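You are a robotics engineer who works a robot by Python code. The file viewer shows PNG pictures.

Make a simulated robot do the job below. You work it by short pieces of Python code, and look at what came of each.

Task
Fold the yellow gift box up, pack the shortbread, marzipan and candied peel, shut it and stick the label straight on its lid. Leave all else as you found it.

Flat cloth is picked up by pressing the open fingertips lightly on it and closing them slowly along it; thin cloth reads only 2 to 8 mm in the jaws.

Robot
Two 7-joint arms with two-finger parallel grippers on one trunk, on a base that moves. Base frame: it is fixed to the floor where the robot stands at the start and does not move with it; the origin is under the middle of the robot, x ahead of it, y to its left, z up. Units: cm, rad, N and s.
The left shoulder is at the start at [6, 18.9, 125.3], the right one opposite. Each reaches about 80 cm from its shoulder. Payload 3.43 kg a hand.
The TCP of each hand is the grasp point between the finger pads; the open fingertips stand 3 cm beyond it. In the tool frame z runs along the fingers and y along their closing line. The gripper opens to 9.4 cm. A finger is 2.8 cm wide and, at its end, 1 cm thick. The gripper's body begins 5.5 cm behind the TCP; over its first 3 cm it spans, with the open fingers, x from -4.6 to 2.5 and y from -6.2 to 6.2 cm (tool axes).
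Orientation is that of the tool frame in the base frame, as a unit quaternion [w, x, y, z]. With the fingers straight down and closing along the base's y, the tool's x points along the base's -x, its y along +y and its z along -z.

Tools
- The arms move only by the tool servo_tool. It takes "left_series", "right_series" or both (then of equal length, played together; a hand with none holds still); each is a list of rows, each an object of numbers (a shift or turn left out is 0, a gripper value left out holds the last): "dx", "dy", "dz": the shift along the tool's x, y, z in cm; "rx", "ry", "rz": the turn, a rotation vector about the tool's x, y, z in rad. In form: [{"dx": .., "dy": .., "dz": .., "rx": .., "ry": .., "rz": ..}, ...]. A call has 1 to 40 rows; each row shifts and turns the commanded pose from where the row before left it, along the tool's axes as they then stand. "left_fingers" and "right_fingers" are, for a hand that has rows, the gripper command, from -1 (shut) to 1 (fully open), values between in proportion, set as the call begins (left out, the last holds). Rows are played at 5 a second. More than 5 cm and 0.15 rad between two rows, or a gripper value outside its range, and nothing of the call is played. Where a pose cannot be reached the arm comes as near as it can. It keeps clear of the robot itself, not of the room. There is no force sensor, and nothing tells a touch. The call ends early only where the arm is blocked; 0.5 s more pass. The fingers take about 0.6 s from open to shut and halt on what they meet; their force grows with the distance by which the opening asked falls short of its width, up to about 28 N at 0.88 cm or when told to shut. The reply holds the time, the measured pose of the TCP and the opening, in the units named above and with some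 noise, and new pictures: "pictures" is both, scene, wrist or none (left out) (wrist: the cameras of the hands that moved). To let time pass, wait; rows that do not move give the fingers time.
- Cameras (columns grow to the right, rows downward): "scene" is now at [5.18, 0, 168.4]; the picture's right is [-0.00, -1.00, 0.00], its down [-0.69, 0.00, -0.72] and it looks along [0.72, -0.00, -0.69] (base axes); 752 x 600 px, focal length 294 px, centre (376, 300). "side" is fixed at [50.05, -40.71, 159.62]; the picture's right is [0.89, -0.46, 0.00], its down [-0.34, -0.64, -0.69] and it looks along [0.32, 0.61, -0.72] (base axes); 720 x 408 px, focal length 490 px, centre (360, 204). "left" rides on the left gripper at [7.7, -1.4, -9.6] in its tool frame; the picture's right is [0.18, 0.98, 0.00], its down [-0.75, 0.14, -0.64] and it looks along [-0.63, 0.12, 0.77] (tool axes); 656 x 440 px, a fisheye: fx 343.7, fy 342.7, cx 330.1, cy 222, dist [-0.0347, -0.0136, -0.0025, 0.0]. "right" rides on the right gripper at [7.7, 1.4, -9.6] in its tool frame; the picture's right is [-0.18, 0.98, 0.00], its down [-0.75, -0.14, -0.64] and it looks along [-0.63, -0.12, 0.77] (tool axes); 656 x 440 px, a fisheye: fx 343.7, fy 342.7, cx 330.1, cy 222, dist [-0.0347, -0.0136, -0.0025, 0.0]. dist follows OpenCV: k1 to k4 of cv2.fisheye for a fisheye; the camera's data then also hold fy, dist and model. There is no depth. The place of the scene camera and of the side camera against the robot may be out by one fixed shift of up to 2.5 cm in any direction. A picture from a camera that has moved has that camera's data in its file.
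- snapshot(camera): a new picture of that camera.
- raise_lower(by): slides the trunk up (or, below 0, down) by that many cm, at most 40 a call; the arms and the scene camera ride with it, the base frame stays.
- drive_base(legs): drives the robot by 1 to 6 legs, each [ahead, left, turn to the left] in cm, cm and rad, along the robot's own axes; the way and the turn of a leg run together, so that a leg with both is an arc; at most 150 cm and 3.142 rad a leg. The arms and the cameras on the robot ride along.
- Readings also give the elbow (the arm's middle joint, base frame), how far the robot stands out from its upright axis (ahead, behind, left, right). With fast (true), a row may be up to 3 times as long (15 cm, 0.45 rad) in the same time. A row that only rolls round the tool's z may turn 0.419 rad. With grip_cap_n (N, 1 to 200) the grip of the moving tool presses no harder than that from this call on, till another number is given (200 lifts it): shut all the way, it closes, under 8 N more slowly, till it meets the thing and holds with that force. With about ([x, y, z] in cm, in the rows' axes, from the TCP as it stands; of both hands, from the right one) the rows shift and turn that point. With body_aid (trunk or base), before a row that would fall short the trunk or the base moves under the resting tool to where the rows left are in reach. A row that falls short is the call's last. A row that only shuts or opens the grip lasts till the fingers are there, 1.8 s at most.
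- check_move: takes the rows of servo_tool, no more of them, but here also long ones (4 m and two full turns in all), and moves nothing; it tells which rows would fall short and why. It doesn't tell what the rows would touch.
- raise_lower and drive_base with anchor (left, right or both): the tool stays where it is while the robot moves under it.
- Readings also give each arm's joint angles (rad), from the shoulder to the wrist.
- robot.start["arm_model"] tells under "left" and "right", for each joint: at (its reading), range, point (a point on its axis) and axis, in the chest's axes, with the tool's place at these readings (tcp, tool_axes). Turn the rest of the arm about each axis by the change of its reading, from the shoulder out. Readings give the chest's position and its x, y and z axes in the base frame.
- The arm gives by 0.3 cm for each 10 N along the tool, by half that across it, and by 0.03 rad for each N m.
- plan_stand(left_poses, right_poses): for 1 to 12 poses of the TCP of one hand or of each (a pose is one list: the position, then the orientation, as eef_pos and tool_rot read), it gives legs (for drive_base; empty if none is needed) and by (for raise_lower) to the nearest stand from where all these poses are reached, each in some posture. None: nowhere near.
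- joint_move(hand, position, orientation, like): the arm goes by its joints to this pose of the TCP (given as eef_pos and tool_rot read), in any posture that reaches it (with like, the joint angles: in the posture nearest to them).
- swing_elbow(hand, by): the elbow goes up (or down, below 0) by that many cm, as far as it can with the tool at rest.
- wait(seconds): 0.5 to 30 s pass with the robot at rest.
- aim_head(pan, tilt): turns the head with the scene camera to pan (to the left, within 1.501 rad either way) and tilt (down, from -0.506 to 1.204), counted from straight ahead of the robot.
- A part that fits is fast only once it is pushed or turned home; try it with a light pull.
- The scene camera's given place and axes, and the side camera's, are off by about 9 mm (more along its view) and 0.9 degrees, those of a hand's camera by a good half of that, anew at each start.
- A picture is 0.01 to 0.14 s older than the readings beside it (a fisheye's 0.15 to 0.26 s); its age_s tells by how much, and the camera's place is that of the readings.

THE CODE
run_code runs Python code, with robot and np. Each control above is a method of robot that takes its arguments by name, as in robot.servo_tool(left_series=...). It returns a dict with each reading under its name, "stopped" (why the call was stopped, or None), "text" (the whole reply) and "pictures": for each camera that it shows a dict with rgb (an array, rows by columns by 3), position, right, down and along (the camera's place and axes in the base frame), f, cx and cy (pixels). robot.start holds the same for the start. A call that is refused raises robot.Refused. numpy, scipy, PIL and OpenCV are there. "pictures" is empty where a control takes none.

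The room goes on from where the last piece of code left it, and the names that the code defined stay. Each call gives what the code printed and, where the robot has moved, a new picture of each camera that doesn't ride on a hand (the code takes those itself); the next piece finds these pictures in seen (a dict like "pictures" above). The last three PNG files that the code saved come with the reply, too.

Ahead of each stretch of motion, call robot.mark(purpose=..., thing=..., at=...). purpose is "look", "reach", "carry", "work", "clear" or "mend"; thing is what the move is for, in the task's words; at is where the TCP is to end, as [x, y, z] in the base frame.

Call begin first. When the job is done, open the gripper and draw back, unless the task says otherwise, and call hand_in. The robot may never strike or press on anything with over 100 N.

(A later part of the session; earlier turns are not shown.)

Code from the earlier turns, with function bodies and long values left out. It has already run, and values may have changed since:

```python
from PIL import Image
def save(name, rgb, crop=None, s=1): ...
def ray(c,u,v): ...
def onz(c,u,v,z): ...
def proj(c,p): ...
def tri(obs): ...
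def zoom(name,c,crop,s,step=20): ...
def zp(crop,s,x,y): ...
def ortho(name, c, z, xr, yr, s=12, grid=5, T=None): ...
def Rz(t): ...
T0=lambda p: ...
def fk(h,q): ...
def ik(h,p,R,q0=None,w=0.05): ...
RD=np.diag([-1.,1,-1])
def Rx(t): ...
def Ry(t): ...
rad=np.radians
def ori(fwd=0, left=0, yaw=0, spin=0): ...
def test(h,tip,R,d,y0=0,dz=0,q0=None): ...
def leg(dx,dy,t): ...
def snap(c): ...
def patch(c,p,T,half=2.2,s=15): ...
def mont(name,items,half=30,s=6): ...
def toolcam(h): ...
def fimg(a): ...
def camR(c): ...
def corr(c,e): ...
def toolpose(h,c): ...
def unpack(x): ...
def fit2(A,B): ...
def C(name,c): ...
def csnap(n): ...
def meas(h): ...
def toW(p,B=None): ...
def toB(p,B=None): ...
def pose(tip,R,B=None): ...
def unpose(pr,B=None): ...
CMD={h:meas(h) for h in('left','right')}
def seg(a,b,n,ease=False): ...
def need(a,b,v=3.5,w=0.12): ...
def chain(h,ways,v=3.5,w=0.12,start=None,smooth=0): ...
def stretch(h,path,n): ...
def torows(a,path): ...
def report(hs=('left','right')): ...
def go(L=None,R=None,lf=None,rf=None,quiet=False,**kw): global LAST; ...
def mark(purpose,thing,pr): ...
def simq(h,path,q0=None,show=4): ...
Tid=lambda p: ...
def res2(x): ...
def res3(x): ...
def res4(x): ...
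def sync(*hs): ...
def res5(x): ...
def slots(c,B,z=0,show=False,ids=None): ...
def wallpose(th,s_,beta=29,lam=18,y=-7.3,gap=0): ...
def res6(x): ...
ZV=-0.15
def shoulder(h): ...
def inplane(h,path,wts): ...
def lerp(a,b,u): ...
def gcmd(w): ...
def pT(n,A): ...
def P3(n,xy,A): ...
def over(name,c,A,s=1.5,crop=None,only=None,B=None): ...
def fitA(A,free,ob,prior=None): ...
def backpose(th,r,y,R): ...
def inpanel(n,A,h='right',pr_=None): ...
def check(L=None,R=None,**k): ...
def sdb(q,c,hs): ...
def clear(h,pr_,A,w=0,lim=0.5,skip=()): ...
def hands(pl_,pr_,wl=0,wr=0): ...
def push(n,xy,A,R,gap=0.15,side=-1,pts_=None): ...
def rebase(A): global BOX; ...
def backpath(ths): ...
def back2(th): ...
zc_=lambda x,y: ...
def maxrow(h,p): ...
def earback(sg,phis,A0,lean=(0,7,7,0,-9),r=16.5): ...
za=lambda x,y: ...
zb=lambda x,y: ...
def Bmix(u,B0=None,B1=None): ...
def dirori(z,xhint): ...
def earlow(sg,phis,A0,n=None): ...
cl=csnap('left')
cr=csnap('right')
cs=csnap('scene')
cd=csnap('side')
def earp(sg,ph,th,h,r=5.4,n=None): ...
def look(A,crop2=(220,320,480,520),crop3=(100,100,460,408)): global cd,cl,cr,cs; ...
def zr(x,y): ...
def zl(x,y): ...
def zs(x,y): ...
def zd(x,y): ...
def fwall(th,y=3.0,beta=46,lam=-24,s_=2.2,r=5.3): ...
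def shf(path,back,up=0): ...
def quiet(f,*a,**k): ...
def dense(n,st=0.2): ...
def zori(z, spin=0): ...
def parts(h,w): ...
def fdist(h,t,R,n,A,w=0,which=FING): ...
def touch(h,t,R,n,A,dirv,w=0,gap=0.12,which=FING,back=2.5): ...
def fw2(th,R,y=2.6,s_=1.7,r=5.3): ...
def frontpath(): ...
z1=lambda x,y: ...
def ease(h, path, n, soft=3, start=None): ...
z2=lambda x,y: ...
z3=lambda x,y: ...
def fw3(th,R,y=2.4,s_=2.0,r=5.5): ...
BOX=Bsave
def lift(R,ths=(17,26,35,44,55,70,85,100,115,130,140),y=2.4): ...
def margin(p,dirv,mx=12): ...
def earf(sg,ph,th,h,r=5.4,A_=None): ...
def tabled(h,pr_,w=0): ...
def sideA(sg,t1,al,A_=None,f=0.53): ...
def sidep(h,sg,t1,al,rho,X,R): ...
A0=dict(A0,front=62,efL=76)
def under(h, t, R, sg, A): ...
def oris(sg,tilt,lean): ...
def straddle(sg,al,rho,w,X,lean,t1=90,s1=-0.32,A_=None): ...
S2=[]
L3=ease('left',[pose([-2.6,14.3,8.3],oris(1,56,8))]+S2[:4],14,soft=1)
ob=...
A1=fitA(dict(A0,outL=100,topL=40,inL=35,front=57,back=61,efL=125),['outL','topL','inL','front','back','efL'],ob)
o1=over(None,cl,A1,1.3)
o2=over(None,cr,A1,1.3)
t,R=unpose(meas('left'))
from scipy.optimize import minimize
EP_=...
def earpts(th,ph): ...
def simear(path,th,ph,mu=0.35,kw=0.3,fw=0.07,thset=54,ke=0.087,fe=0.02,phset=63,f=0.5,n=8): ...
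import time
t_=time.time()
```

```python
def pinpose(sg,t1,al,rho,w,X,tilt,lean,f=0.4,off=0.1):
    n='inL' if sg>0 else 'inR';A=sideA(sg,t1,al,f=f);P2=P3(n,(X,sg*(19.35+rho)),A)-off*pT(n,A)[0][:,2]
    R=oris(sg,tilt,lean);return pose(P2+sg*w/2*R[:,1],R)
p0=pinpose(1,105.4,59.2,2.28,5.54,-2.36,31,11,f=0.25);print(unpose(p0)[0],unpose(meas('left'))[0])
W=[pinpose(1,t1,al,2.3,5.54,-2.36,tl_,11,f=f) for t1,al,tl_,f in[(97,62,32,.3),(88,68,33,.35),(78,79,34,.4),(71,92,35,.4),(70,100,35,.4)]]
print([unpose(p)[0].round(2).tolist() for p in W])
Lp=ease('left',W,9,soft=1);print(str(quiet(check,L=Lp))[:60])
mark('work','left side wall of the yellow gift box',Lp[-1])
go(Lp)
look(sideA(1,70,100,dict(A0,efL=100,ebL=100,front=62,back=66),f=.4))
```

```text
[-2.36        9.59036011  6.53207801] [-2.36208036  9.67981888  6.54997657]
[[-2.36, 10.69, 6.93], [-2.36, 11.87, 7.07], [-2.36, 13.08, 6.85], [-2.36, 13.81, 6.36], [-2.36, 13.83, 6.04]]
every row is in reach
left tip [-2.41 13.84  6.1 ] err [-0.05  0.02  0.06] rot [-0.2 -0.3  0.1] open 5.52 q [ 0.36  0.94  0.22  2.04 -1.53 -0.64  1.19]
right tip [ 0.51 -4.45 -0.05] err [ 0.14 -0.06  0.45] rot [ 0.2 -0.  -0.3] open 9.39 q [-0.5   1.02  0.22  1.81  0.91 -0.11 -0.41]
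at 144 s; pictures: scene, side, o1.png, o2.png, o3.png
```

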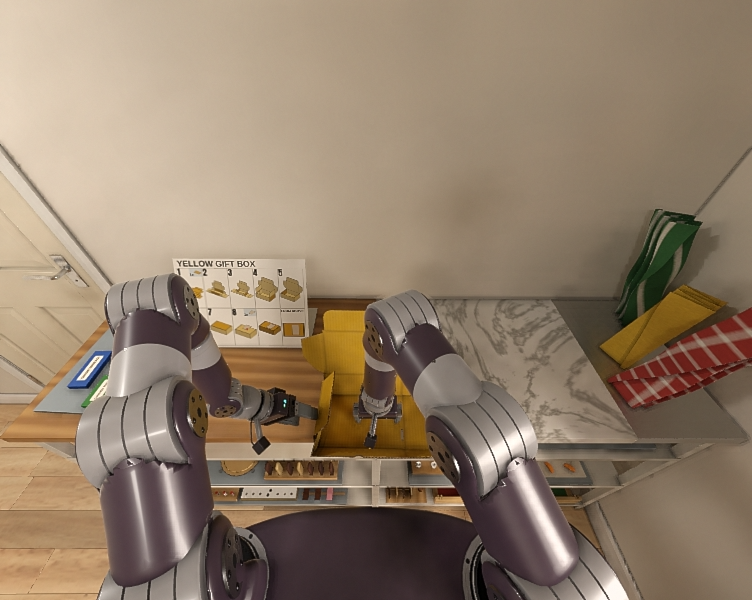

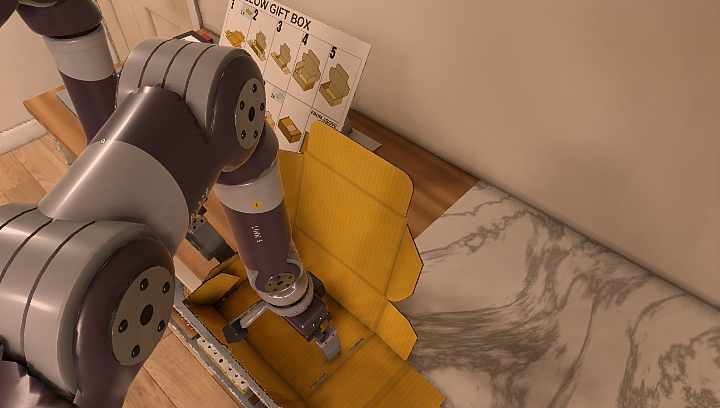

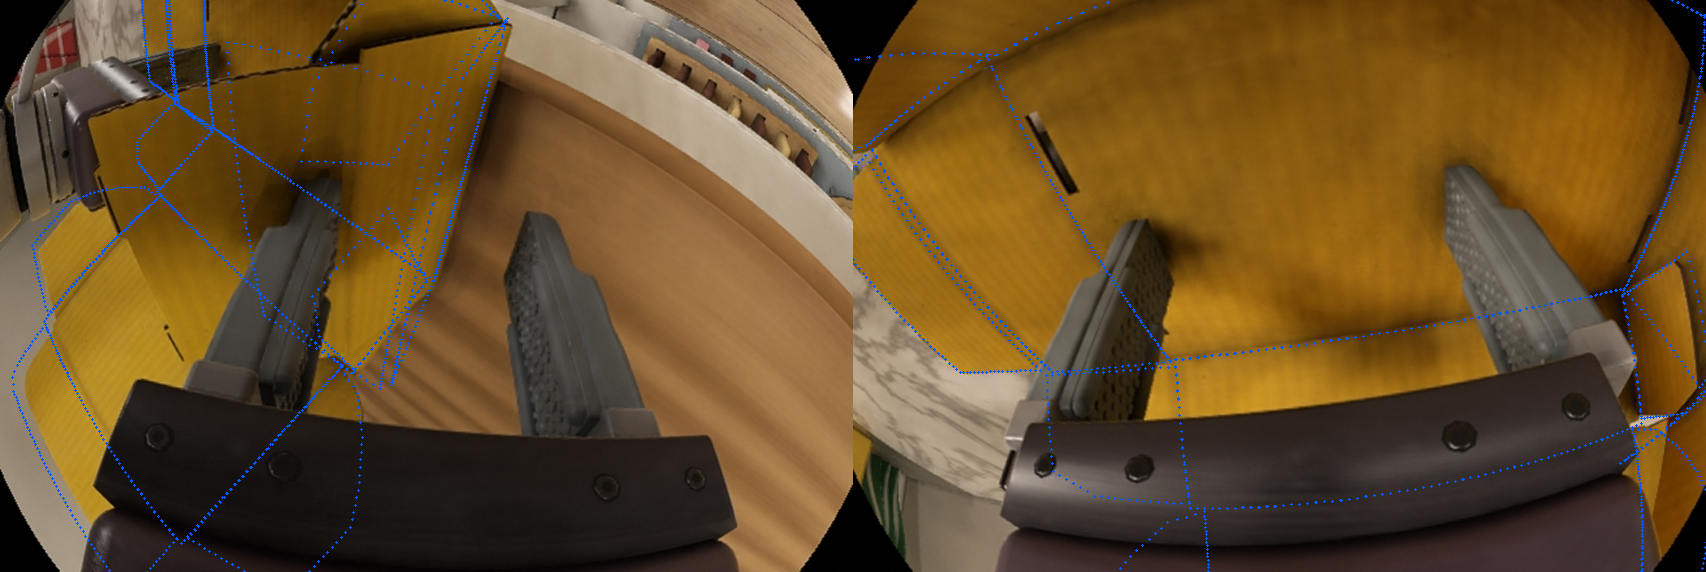

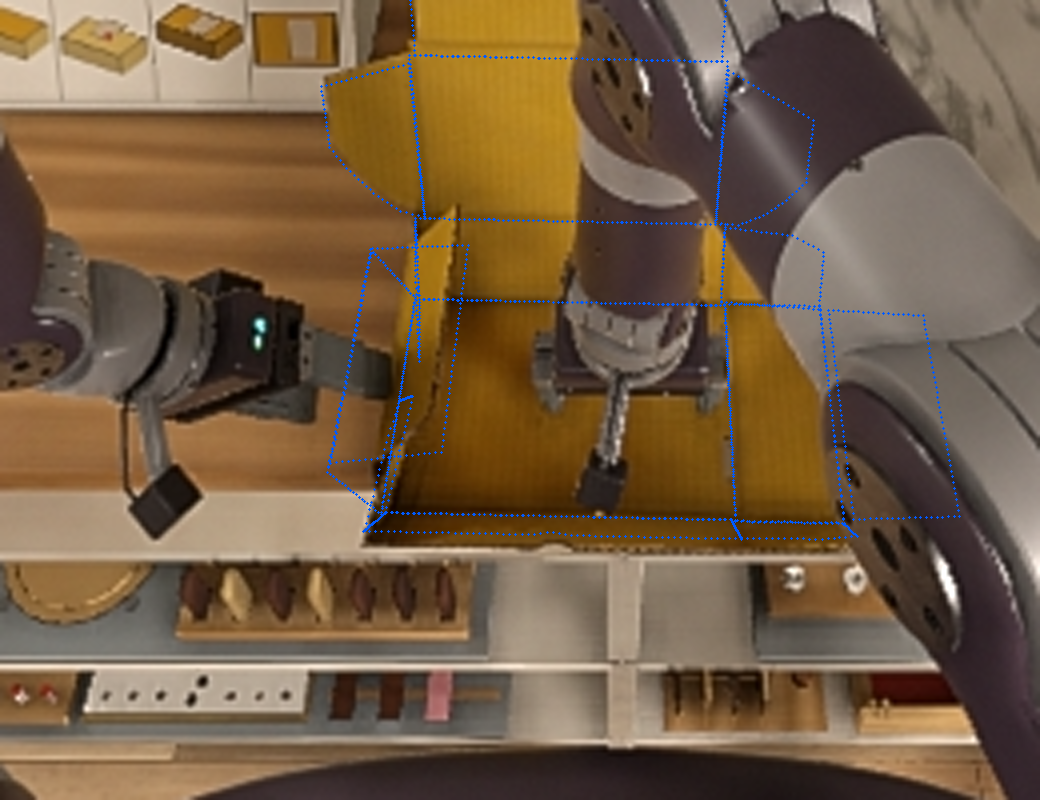

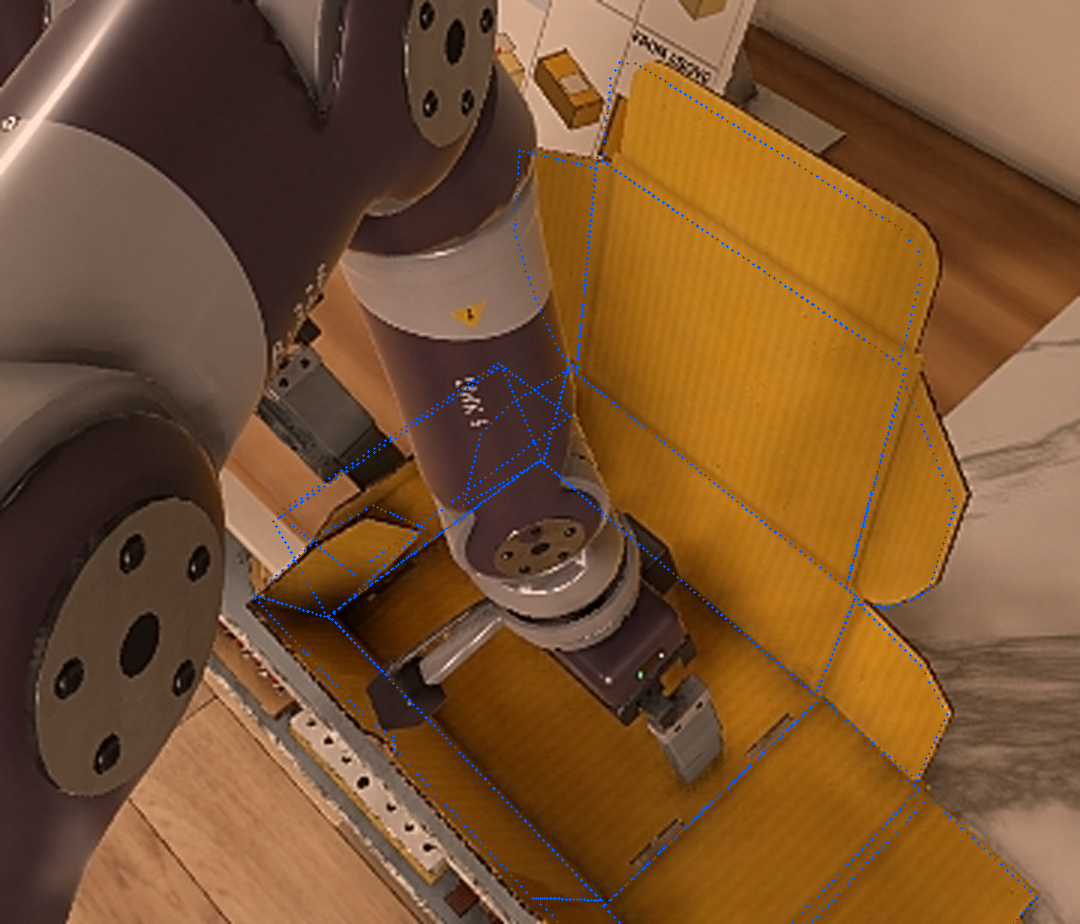

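```python
cl=csnap('left');cr=csnap('right');cs=csnap('scene');cd=csnap('side')
ob=[(cl,'inL',(-7.1,26.35),zl(90,118)),(cl,'topL',(-7.4,18.7),zl(359,66)),(cl,'outL',(-7.7,18.7),zl(361,50)),(cl,'base',(-7.6,11.6),zl(511,25)),
(cs,'inL',(7.1,26.35),zs(458,207)),(cs,'front',(-14.65,11.3),zs(364,545)),(cs,'front',(-13.6,0),zs(556,547)),
(cd,'front',(-14.65,11.3),zd(248,603)),(cd,'efL',(-12.9,18.55),zd(366,516)),(cd,'efL',(-7.9,18.55),zd(420,533)),
(cd,'lid',(29.4,-10.6),zd(920,358)),(cd,'flapR',(26.6,-16.8),zd(970,494)),(cd,'ebR',(12.9,-18.55),zd(952,713)),(cd,'lid',(29.4,10.6),zd(612,158)),(cd,'lid',(14.65,-10.6),zd(853,595))]
A1=fitA(dict(A0,outL=92,topL=19,inL=19,front=56,back=61,efL=100),['outL','topL','inL','front','back','lid','efL'],ob)
A0=dict(A0,front=A1['front'],back=A1['back'],lid=A1['lid'],efL=80,ebL=80,outL=56,topL=14,inL=16)
def wallgrip(th,y,d,tilt,spin=90,dx=0,A_=None):
    # fingers astride the front wall, tip d cm from its crease; tool swung 'tilt' deg toward +Y in the wall's plane
    A=dict(A_ or A0,front=th);R=Ry(-rad(90-th))@Rx(rad(tilt))@Rz(rad(spin))@RD
    return pose(P3('front',(-7.6-d,y),A)-0.1*pT('front',A)[0][:,2]+[dx,0,0],R)
for tilt,y in[(25,-5),(30,-5),(32,-6)]:
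    th=A0['front'];g=wallgrip(th,y,3.6,tilt);pre=wallgrip(th,y-2.4,8.0,tilt)
    tr,Rr=unpose(CMD['right'])
    Rp=chain('right',[pose(tr+[0,0,1.5],Rr)+(1,),pose([-2,-5.5,7.5],ori(14,8,0,20)),pre,g,wallgrip(73,y,3.6,tilt,dx=-1),wallgrip(89,y,3.6,tilt,dx=-2)],v=3,w=.14)
    print(tilt,y,len(Rp),clear('right',g,A0,4,1.2),str(quiet(check,R=Rp))[:140]);simq('right',Rp,show=5)
```

```text
{'outL': 93.03, 'topL': -45.6, 'inL': 76.84, 'front': 56.95, 'back': 62.83, 'lid': 11.17, 'efL': 103.52} res [-0. -1.  1. -8.  1. -4. -3. -3. -2. -0. -0. -1. -1. -1. -1.  0. -0.  0.
  1. -0.  0.  1. -0.  1. -0. -0.  1. -2. -1. -3.]
25 -5 21 [] right hand would fall short: row 13, 14 (row 13: the arm would meet the robot's body; short by 1.1 cm and 0.14 rad; another posture of the a
3 [-0.44  0.47  0.73  1.8  -0.15 -0.14  0.24] 0.0 0.0 dq 0.69 wrist [ 33.  -6. -10.]
4 [-0.46  0.43  0.78  1.85 -0.02 -0.25 -0.  ] 0.0 0.0 dq 0.24 wrist [ 31.  -6. -10.]
9 [-0.49  0.36  1.03  1.99 -0.02 -0.8  -0.62] 0.0 0.0 dq 0.11 wrist [ 22. -10. -13.]
14 [-0.42  0.45  1.25  1.88 -0.19 -1.14 -1.12] 0.0 0.0 dq 0.10 wrist [ 18. -13. -17.]
19 [-0.3   0.57  0.88  1.89 -0.7  -0.59 -0.63] 0.0 0.0 dq 0.23 wrist [ 28. -12. -15.]
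20 [-0.26  0.68  0.68  1.93 -1.   -0.5  -0.33] 0.0 0.0 dq 0.31 wrist [ 31. -12. -15.]
30 -5 22 [] right hand would fall short: row 13, 14, 15 (row 13: the arm would meet the robot's body; short by 0.3 cm and 0.035 rad; another posture of 
3 [-0.44  0.47  0.73  1.8  -0.15 -0.14  0.24] 0.0 0.0 dq 0.69 wrist [ 33.  -6. -10.]
4 [-0.45  0.43  0.79  1.84 -0.05 -0.25  0.03] 0.0 0.0 dq 0.21 wrist [ 31.  -7. -10.]
9 [-0.45  0.35  1.04  1.97 -0.09 -0.79 -0.54] 0.0 0.0 dq 0.11 wrist [ 23. -11. -13.]
14 [-0.22  0.37  1.31  1.93 -0.42 -1.17 -1.18] 0.0 0.0 dq 0.15 wrist [ 18. -16. -16.]
19 [-0.25  0.52  1.07  1.82 -0.62 -0.79 -0.82] 0.0 0.0 dq 0.12 wrist [ 25. -14. -17.]
21 [-0.19  0.67  0.75  1.87 -1.1  -0.58 -0.31] 0.0 0.0 dq 0.29 wrist [ 31. -14. -16.]
32 -6 22 [] right hand would fall short: row 14, 15 (row 14: the arm would meet the robot's body; short by 0.9 cm and 0.122 rad; another posture of the 
3 [-0.44  0.47  0.73  1.8  -0.15 -0.14  0.24] 0.0 0.0 dq 0.69 wrist [ 33.  -6. -10.]
4 [-0.45  0.43  0.79  1.84 -0.06 -0.25  0.04] 0.0 0.0 dq 0.20 wrist [ 31.  -7. -10.]
9 [-0.4   0.35  1.06  1.97 -0.15 -0.81 -0.54] 0.0 0.0 dq 0.11 wrist [ 23. -12. -13.]
14 [-0.08  0.38  1.33  1.9  -0.56 -1.15 -1.23] 0.0 0.0 dq 0.15 wrist [ 18. -18. -16.]
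19 [-0.17  0.52  1.09  1.8  -0.72 -0.81 -0.83] 0.0 0.0 dq 0.12 wrist [ 25. -16. -17.]
21 [-0.13  0.67  0.77  1.86 -1.16 -0.61 -0.32] 0.0 0.0 dq 0.28 wrist [ 31. -16. -16.]
at 144 s; pictures: scene, side
```

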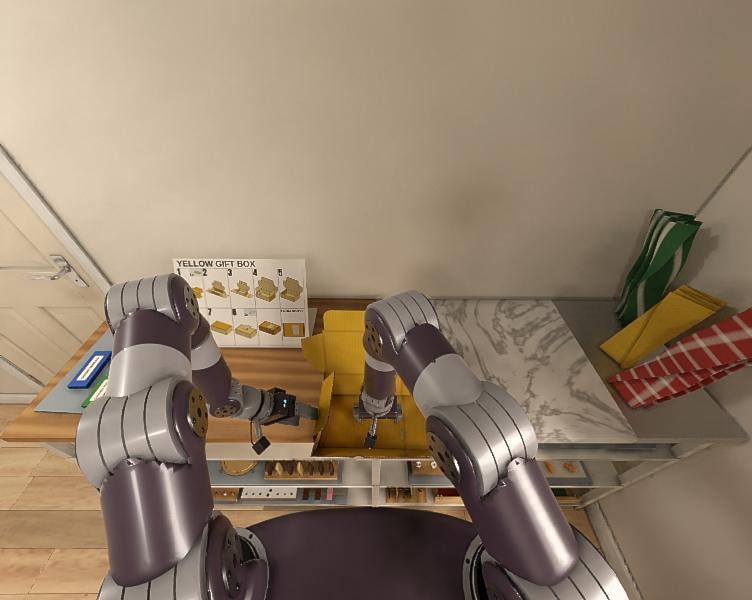

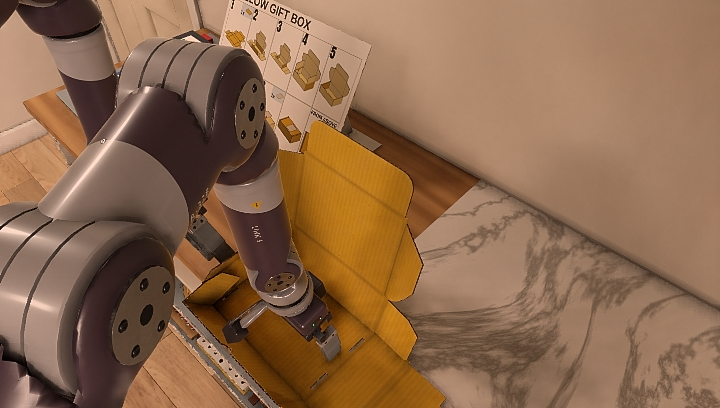

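```python
TILT=26;YG=-5.0
def gripW(lean,centre,tilt=TILT):
    return pose(centre,Ry(-rad(lean))@Rx(rad(tilt))@Rz(rad(90))@RD)
mid=P3('front',(-7.6-5.3,YG),A0)-0.1*pT('front',A0)[0][:,2]
LEAN=16;dn=np.array([np.sin(rad(LEAN)),0,-np.cos(rad(LEAN))])
g=gripW(LEAN,mid+1.7*dn);tg,Rg=unpose(g);pre=pose(tg-5.0*Rg[:,2],Rg);print(mid.round(2),tg.round(2),unpose(pre)[0].round(2),clear('right',g,A0,5,1.2),clear('right',pre,A0,5,1.2))
tr,Rr=unpose(CMD['right'])
Rp=chain('right',[pose(tr+[0,0,1.6],Rr)+(1,),pose([-1.2,-5,6.0],ori(18,5,0,14)),pose([-6,-6.3,8.6],ori(19,17,0,55)),pre,g+(3,)],v=3,w=.14,smooth=1)
print(len(Rp),maxrow('right',Rp),[clear('right',p,A0,9.4 if i<4 else 5,0.8) for i,p in enumerate(Rp[1:])]);simq('right',Rp,show=3)
up_=[gripW(16-u*15,tg+u*np.array([0.6,0,0.15])) for u in(.5,1)]
print(str(quiet(check,R=Rp+chain('right',up_,start=g)))[:160])
for dv in([0,0,1],[-1,0,0]):
    for d in(1,2,3,4):
        c=str(quiet(check,R=Rp[:-3]+chain('right',[(pre[0]+d*Rz(BOX['t'])@np.array(dv,float),pre[1])],start=Rp[-4],v=1)))
        if 'every' not in c: print(dv,d,c[:90]);break
def earpress(th,r,R,ph=80,sg=1,dz=0.0):
    A=dict(A0,back=th);n='ebL' if sg>0 else 'ebR';A[n]=ph
    P_=P3(n,(7.6+6.8-0.3*r/4.9,sg*(11.3+r)),A)-0.1*pT(n,A)[0][:,2]
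    return pose(P_-1.3*R[:,0]+[0,0,dz],R),A
RE=oris(1,6,25)
tl,Rl=unpose(CMD['left'])
hov=earpress(A0['back'],3.4,RE,dz=2.2)[0]
Lp=chain('left',[pose([-2.2,17.8,8.6],oris(1,33,12))+(3,),pose([-0.5,19,13.5],oris(1,24,16))+(2,),pose([2.2,16.5,15.8],oris(1,15,20))+(2,),pose([5.3,12.8,15],oris(1,8,24))+(2,),hov+(3,)],smooth=1)
print(unpose(hov)[0].round(2),len(Lp),maxrow('left',Lp),[clear('left',p,A0,0,1.0) for p in Lp]);simq('left',Lp,show=3)
print(str(quiet(check,L=Lp,R=[CMD['right']]*3+Rp))[:160])
```

```text
[-10.57  -5.     4.24] [-10.11  -5.     2.6 ] [-11.34  -7.19   6.92] [] []
18 (np.float64(1.75), np.float64(0.125)) [[], [], [], [], [], [], [], [], [], [], [], [], [], [], [], [], []]
2 [-0.5   0.69  0.56  1.8   0.46 -0.19 -0.12] 0.0 0.0 dq 0.22 wrist [ 34.  -3. -13.]
5 [-0.47  0.53  0.68  1.92  0.04 -0.36 -0.06] 0.0 0.0 dq 0.11 wrist [ 31.  -6. -11.]
8 [-0.4   0.45  0.74  2.03 -0.23 -0.5  -0.24] 0.0 0.0 dq 0.08 wrist [ 28.  -9. -10.]
11 [-0.33  0.42  0.83  2.08 -0.4  -0.64 -0.54] 0.0 0.0 dq 0.11 wrist [ 26. -12. -11.]
14 [-0.25  0.43  0.93  2.06 -0.54 -0.75 -0.85] 0.0 0.0 dq 0.09 wrist [ 24. -14. -13.]
17 [-0.32  0.59  0.96  1.89 -0.5  -0.77 -0.86] 0.0 0.0 dq 0.06 wrist [ 25. -12. -17.]
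every row is in reach
[ 8.82 12.05  9.98] 12 (np.float64(2.37), np.float64(0.086)) [['tip+/outL 0.6', 'tip+/topL -0.1', 'tip-/topL 0.8', 'tip+/inL -0.5', 'mid+/inL 0.3', 'tip-/inL -0.4', 'mid-/inL -0.7', 'root-/inL 0.8'], ['tip+/inL 0.5', 'tip-/inL -0.2', 'mid-/inL 0.1'], ['tip-/inL 0.7'], [], [], [], [], [], [], [], [], []]
2 [ 0.44  0.86  0.16  2.09 -1.68 -0.6   1.3 ] 0.0 0.0 dq 0.04 wrist [ 34.  33. -11.]
5 [ 0.3   0.61  0.15  2.21 -1.47 -0.41  1.25] 0.0 0.0 dq 0.13 wrist [35. 28. -4.]
8 [ 0.01  0.39  0.53  1.95 -0.8  -0.21  0.83] 0.0 0.0 dq 0.23 wrist [37. 19. -4.]
11 [-0.06  0.45  0.78  1.6  -0.5  -0.16  0.58] 0.0 0.0 dq 0.11 wrist [40. 17. -8.]
every row is in reach
at 144 s; pictures: scene, side
```

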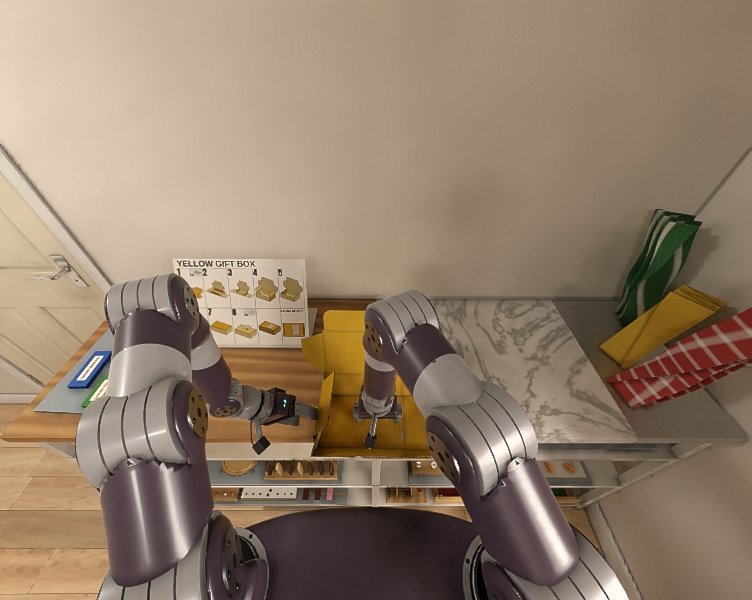

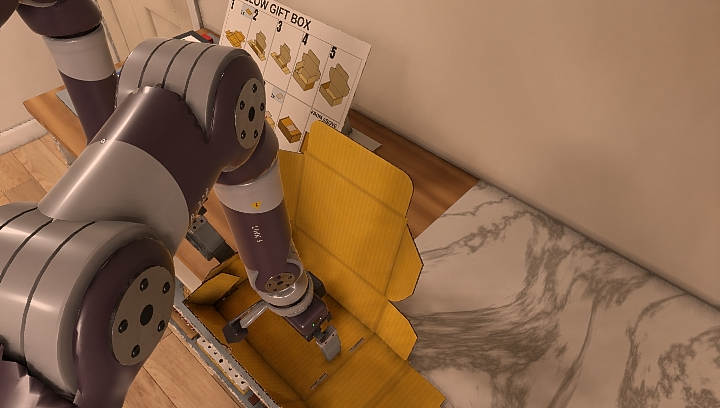

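```python
Lp=chain('left',[pose([-2.3,17.2,7.6],oris(1,34,11))+(2,),pose([-1.8,20,10.5],oris(1,30,13))+(2,)])
Rq=[CMD['right']]*2+Rp
mark('mend','left side wall of the yellow gift box',Lp[-1])
go(Lp,Rq[:4],lf=-1,quiet=True)
mark('reach','front wall of the yellow gift box',Rq[-1])
go(None,Rq[4:],rf=gcmd(5))
look(A0)
```

```text
left tip [-1.79 19.98 10.44] err [ 0.01 -0.02 -0.06] rot [ 0.  -0.  -0.3] open 0.0 q [ 0.49  0.82  0.13  2.11 -1.77 -0.58  1.35]
right tip [-10.04  -5.15   2.64] err [ 0.06 -0.15  0.04] rot [ 0.3 -0.3 -0. ] open 4.94 q [-0.32  0.51  1.06  1.83 -0.51 -0.75 -0.84]
at 150 s; pictures: scene, side, o1.png, o2.png, o3.png
```

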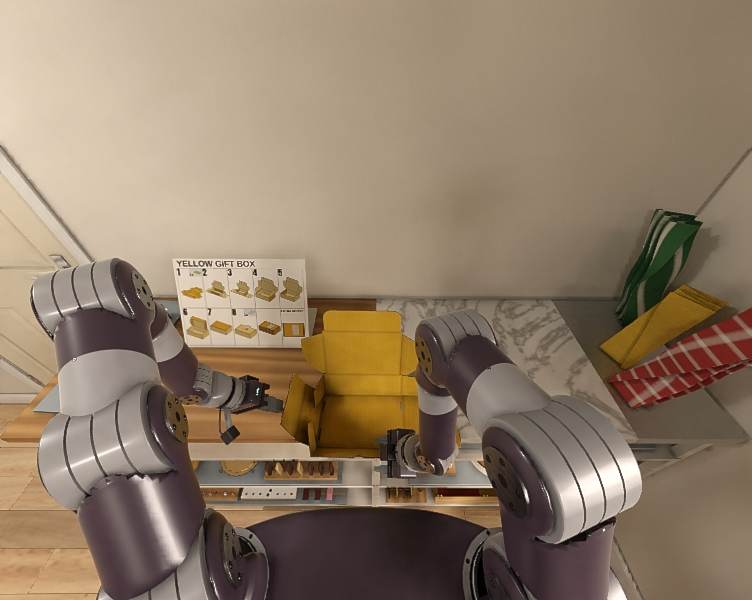

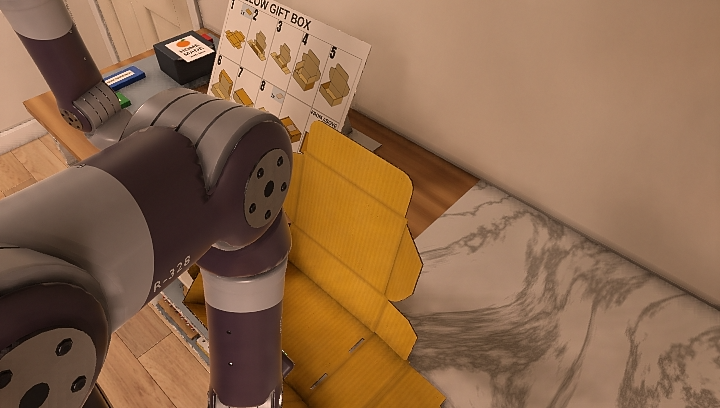

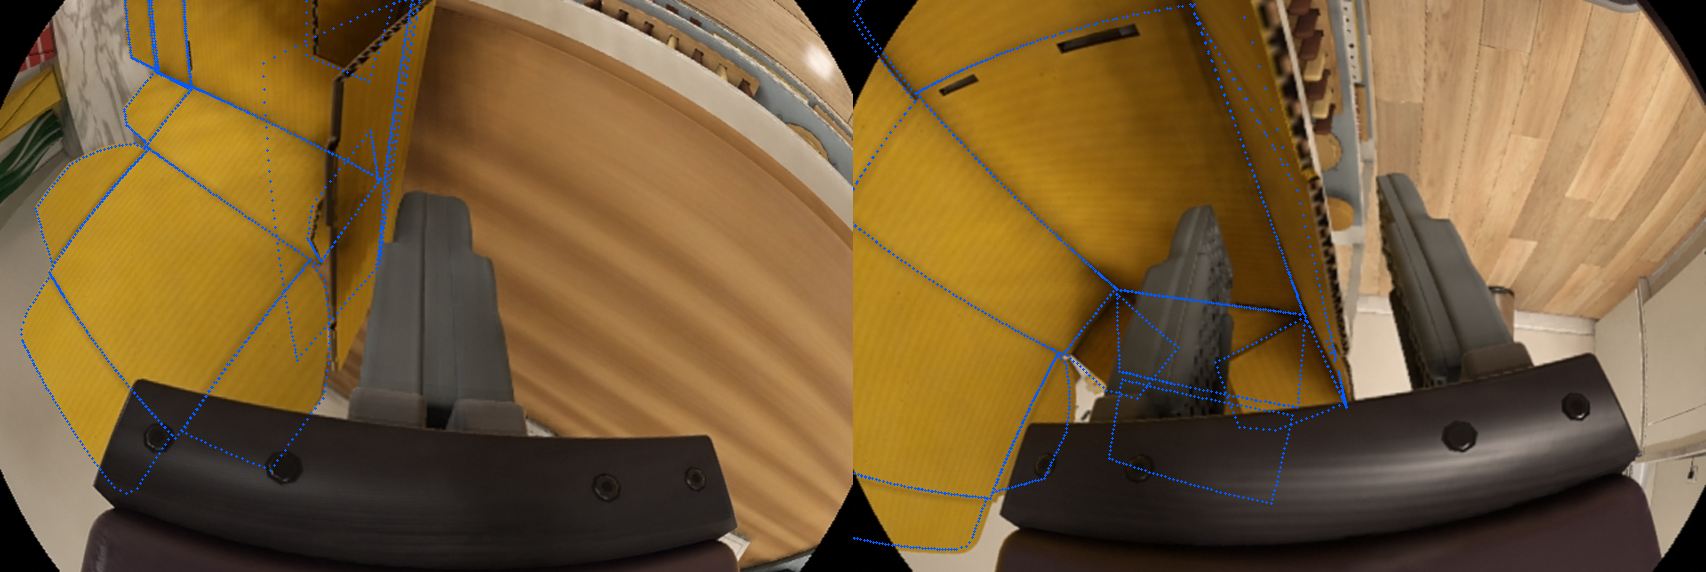

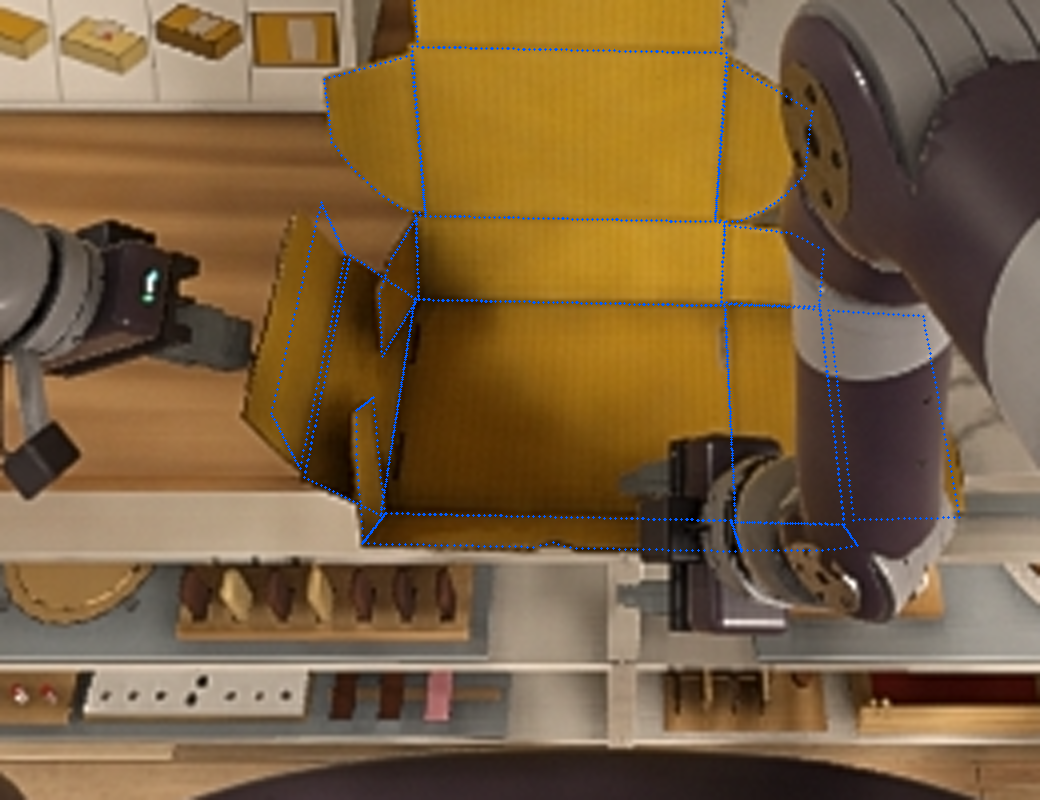

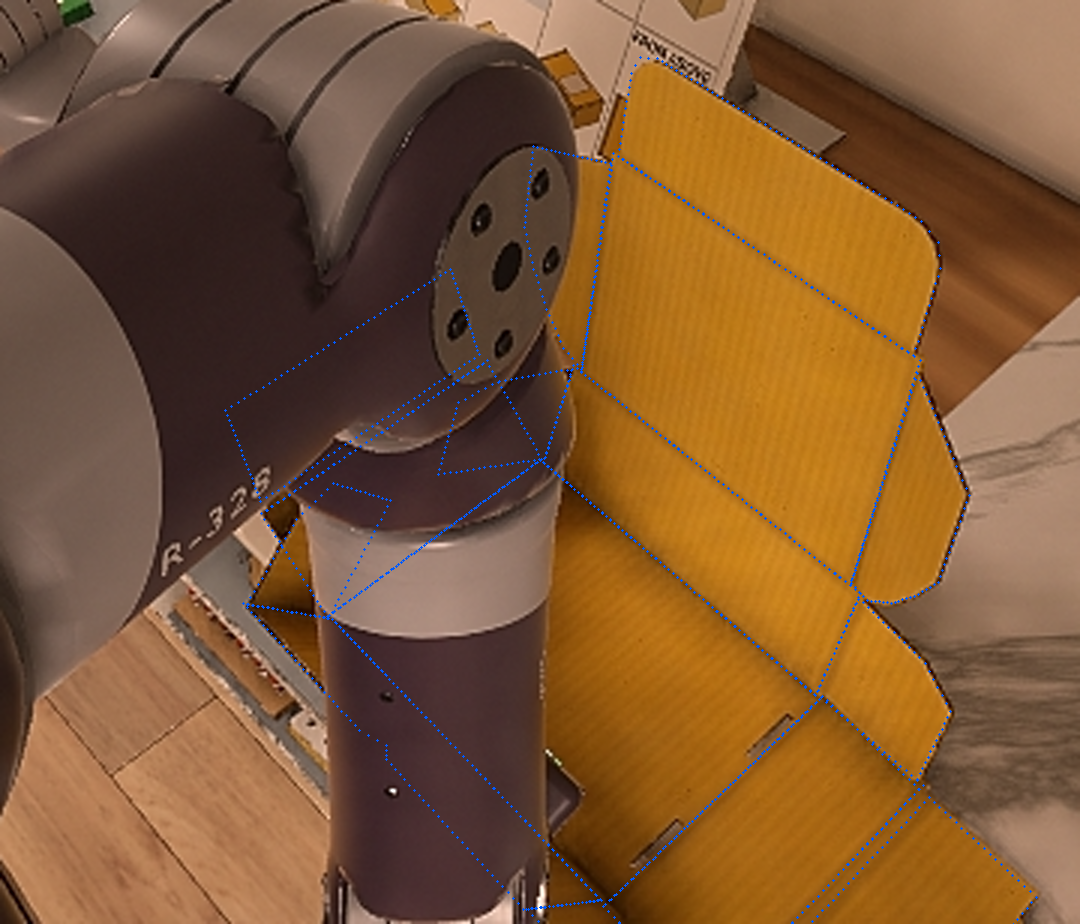

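```python
A0=dict(A0,outL=54,topL=8,inL=9,efL=78,ebL=78)
sync('left','right');tg,Rg=unpose(CMD['right'])
d_=(tg[2]+0.25)/np.cos(rad(16));Xc=tg[0]+d_*np.sin(rad(16))
def rgrip(lean,dz=0,dx=0): return gripW(lean,[Xc-d_*np.sin(rad(lean))+dx,tg[1],-0.25+d_*np.cos(rad(lean))+dz])
Rp=[CMD['right']]*4+ease('right',[rgrip(8,0.05),rgrip(1,0.1)],5,soft=1)
Lp=chain('left',[pose([-0.5,20.3,14],oris(1,24,16))+(2,),pose([1.8,17,15.6],oris(1,16,20))+(2,),pose([4.6,13,14.8],oris(1,8,24))+(2,),pose([6.6,12.15,10.6],RE)+(3,)],smooth=1)
print([clear('left',p,dict(A0,x=-1.55),0,0.8) for p in Lp],str(quiet(check,L=Lp,R=Rp))[:80])
mark('work','front wall of the yellow gift box',Rp[-1])
go(Lp,Rp,rf=-1,grip_cap_n=27)
look(dict(A0,x=Xc+7.7,front=89))
```

```text
[[], [], [], [], [], [], [], [], []] every row is in reach
left tip [ 6.65 12.13 10.61] err [ 0.05 -0.02  0.01] rot [-0.   0.1  0.1] open 0.0 q [-0.06  0.47  0.66  1.8  -0.33 -0.24  0.4 ]
right tip [-9.09 -5.18  2.91] err [ 0.18 -0.03  0.05] rot [-0.2 -0.  -0. ] open 0.71 q [-0.24  0.68  0.73  1.87 -1.04 -0.5  -0.31]
at 152 s; pictures: scene, side, o1.png, o2.png, o3.png
```

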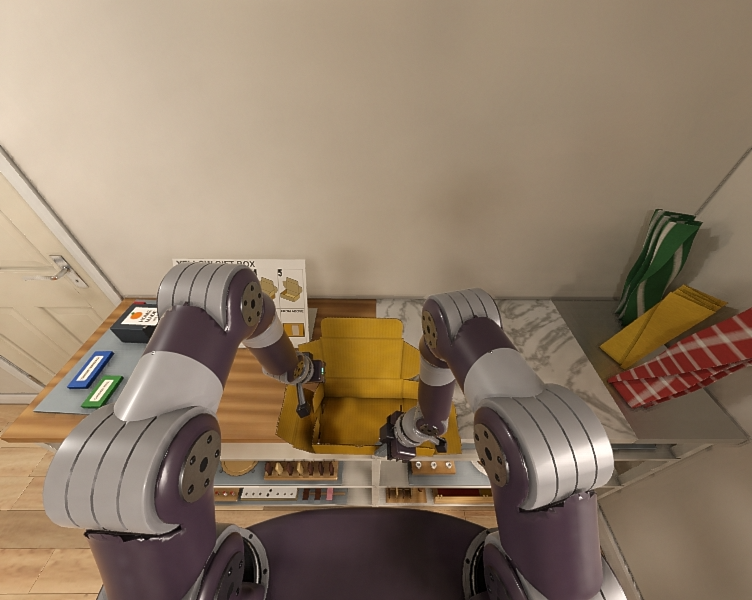

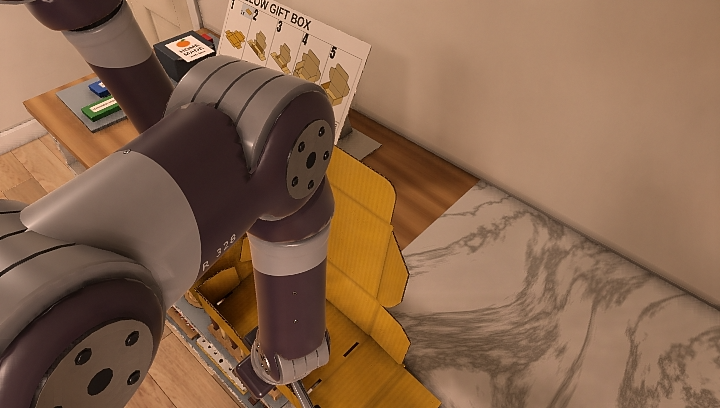

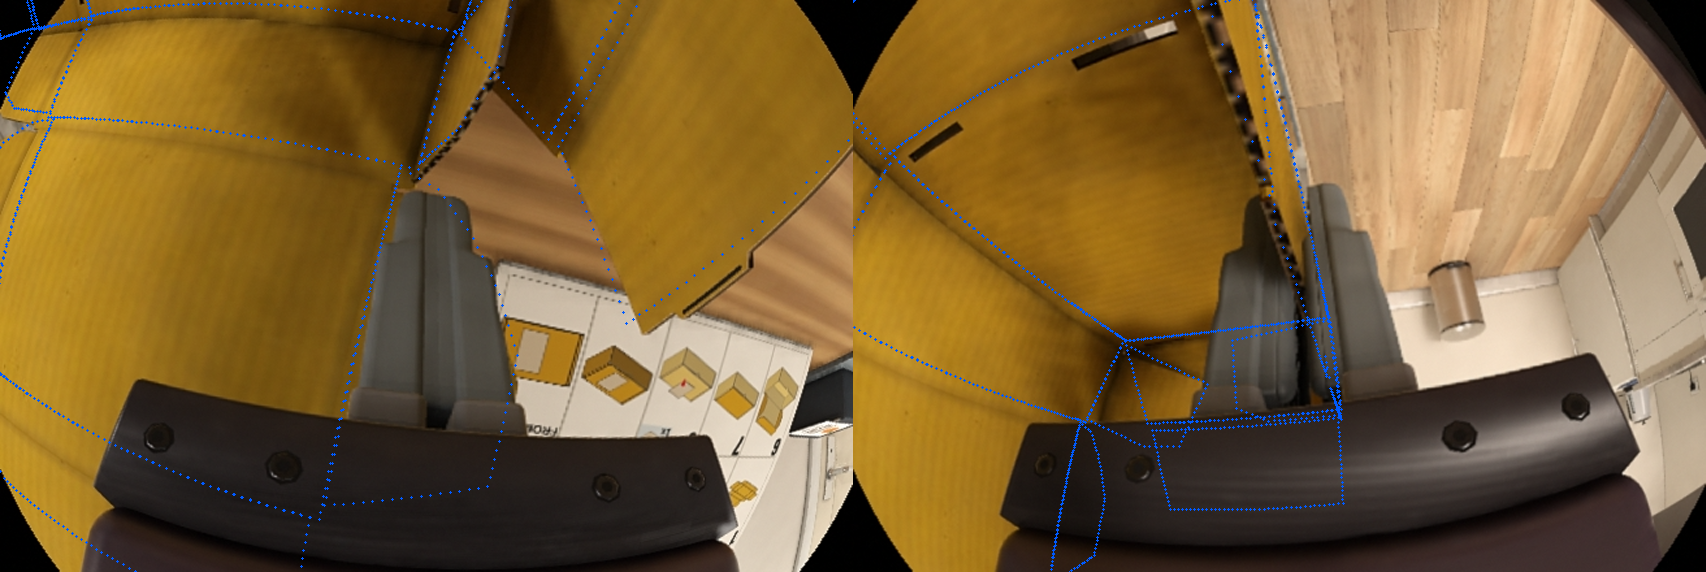

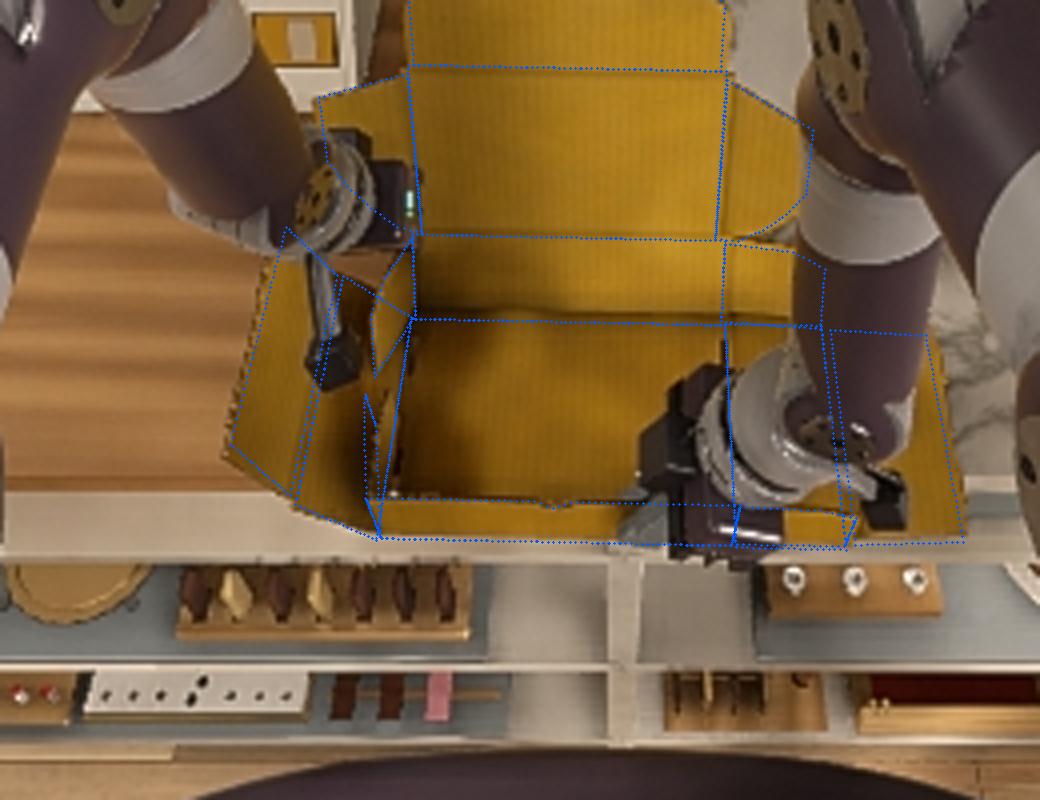

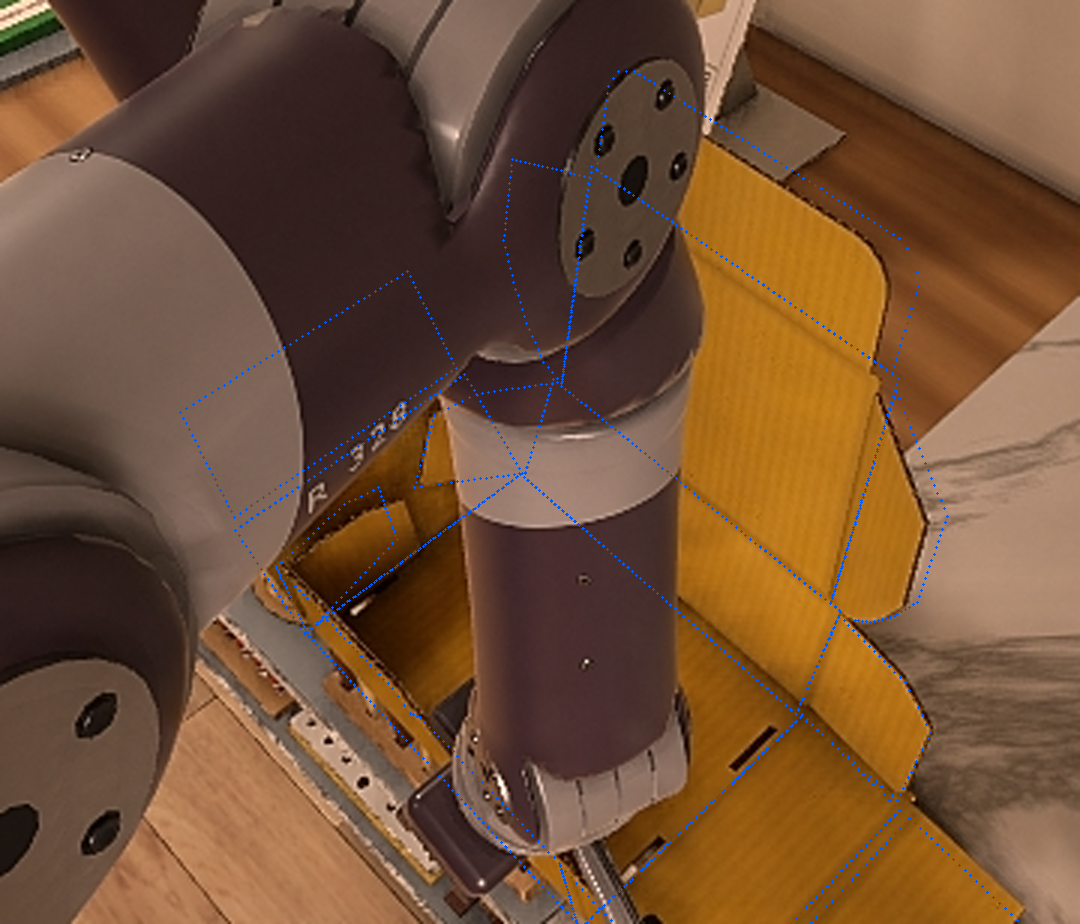

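```python
ob=[(cd,'base',(4,-11.08),zd(754,749)),(cd,'lid',(29.4,-10.6),zd(876,376)),(cd,'flapR',(26.6,-16.8),zd(928,521)),(cd,'ebR',(12.9,-18.55),zd(932,732)),(cd,'ebR',(7.9,-18.55),zd(907,794)),(cd,'lid',(14.65,-10.6),zd(829,607)),(cd,'base',(-4,11.08),zd(375,597)),(cd,'front',(-14.65,11.3),zd(283,566)),
(cr,'base',(4,11.08-22.16),zr(936,142)),(cr,'base',(-4,-11.08),zr(1125,45)),(cr,'base',(7.6,-11.6),zr(888,154)),
(cl,'ebL',(14.4,11.3),zl(412,183)),(cl,'inL',(7.1,26.35),zl(644,334)),(cl,'outL',(7.7,18.7),zl(557,154)),(cl,'lid',(14.65,-10.6),zl(49,129)),
(cs,'front',(-13.6,0),zs(555,506)),(cs,'inL',(-7.1,26.35),zs(223,456)),(cs,'base',(7.6,11.6),zs(414,311)),(cs,'inR',(-7.1,-26.35),zs(970,541))]
A1=fitA(dict(A0,x=-1.5,front=86,tilt=3,pivot=-3.2,roll=0),['x','y','yaw','tilt','roll','front','back','outL'],ob)
t,R=unpose(meas('right'));print(inpanel('front',A1,'right'))
o1=over(None,cl,A1,1.3);o2=over(None,cr,A1,1.3);Image.fromarray(np.hstack([o1,o2])).save('o1.png');zoom('z1.png',cr,(240,60,440,330),4)
```

```text
{'x': -1.16, 'y': 0.03, 'yaw': -0.49, 'tilt': 3.49, 'roll': 0.23, 'front': 91.36, 'back': 63.71, 'outL': 51.39} res [-2.  0.  3.  1.  2.  1. -1. -1. -3.  2.  0. -3. -1. -1. -1. -1.  0. -2.
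 -1.  1. -5.  9.  1. -3.  1.  1. -4. -1. -3. -3. -1. -0. -1. -1. -1. -1.
 -2.  0.]
[[-11.   -5.3  -0.2]
 [-10.4  -6.4   0.8]
 [-10.4  -6.4  -1.2]
 [-11.5  -4.1   0.8]
 [-11.5  -4.1  -1.2]
 [-13.6  -5.1  -1.7]]
at 152 s; pictures: o1.png, z1.png
```

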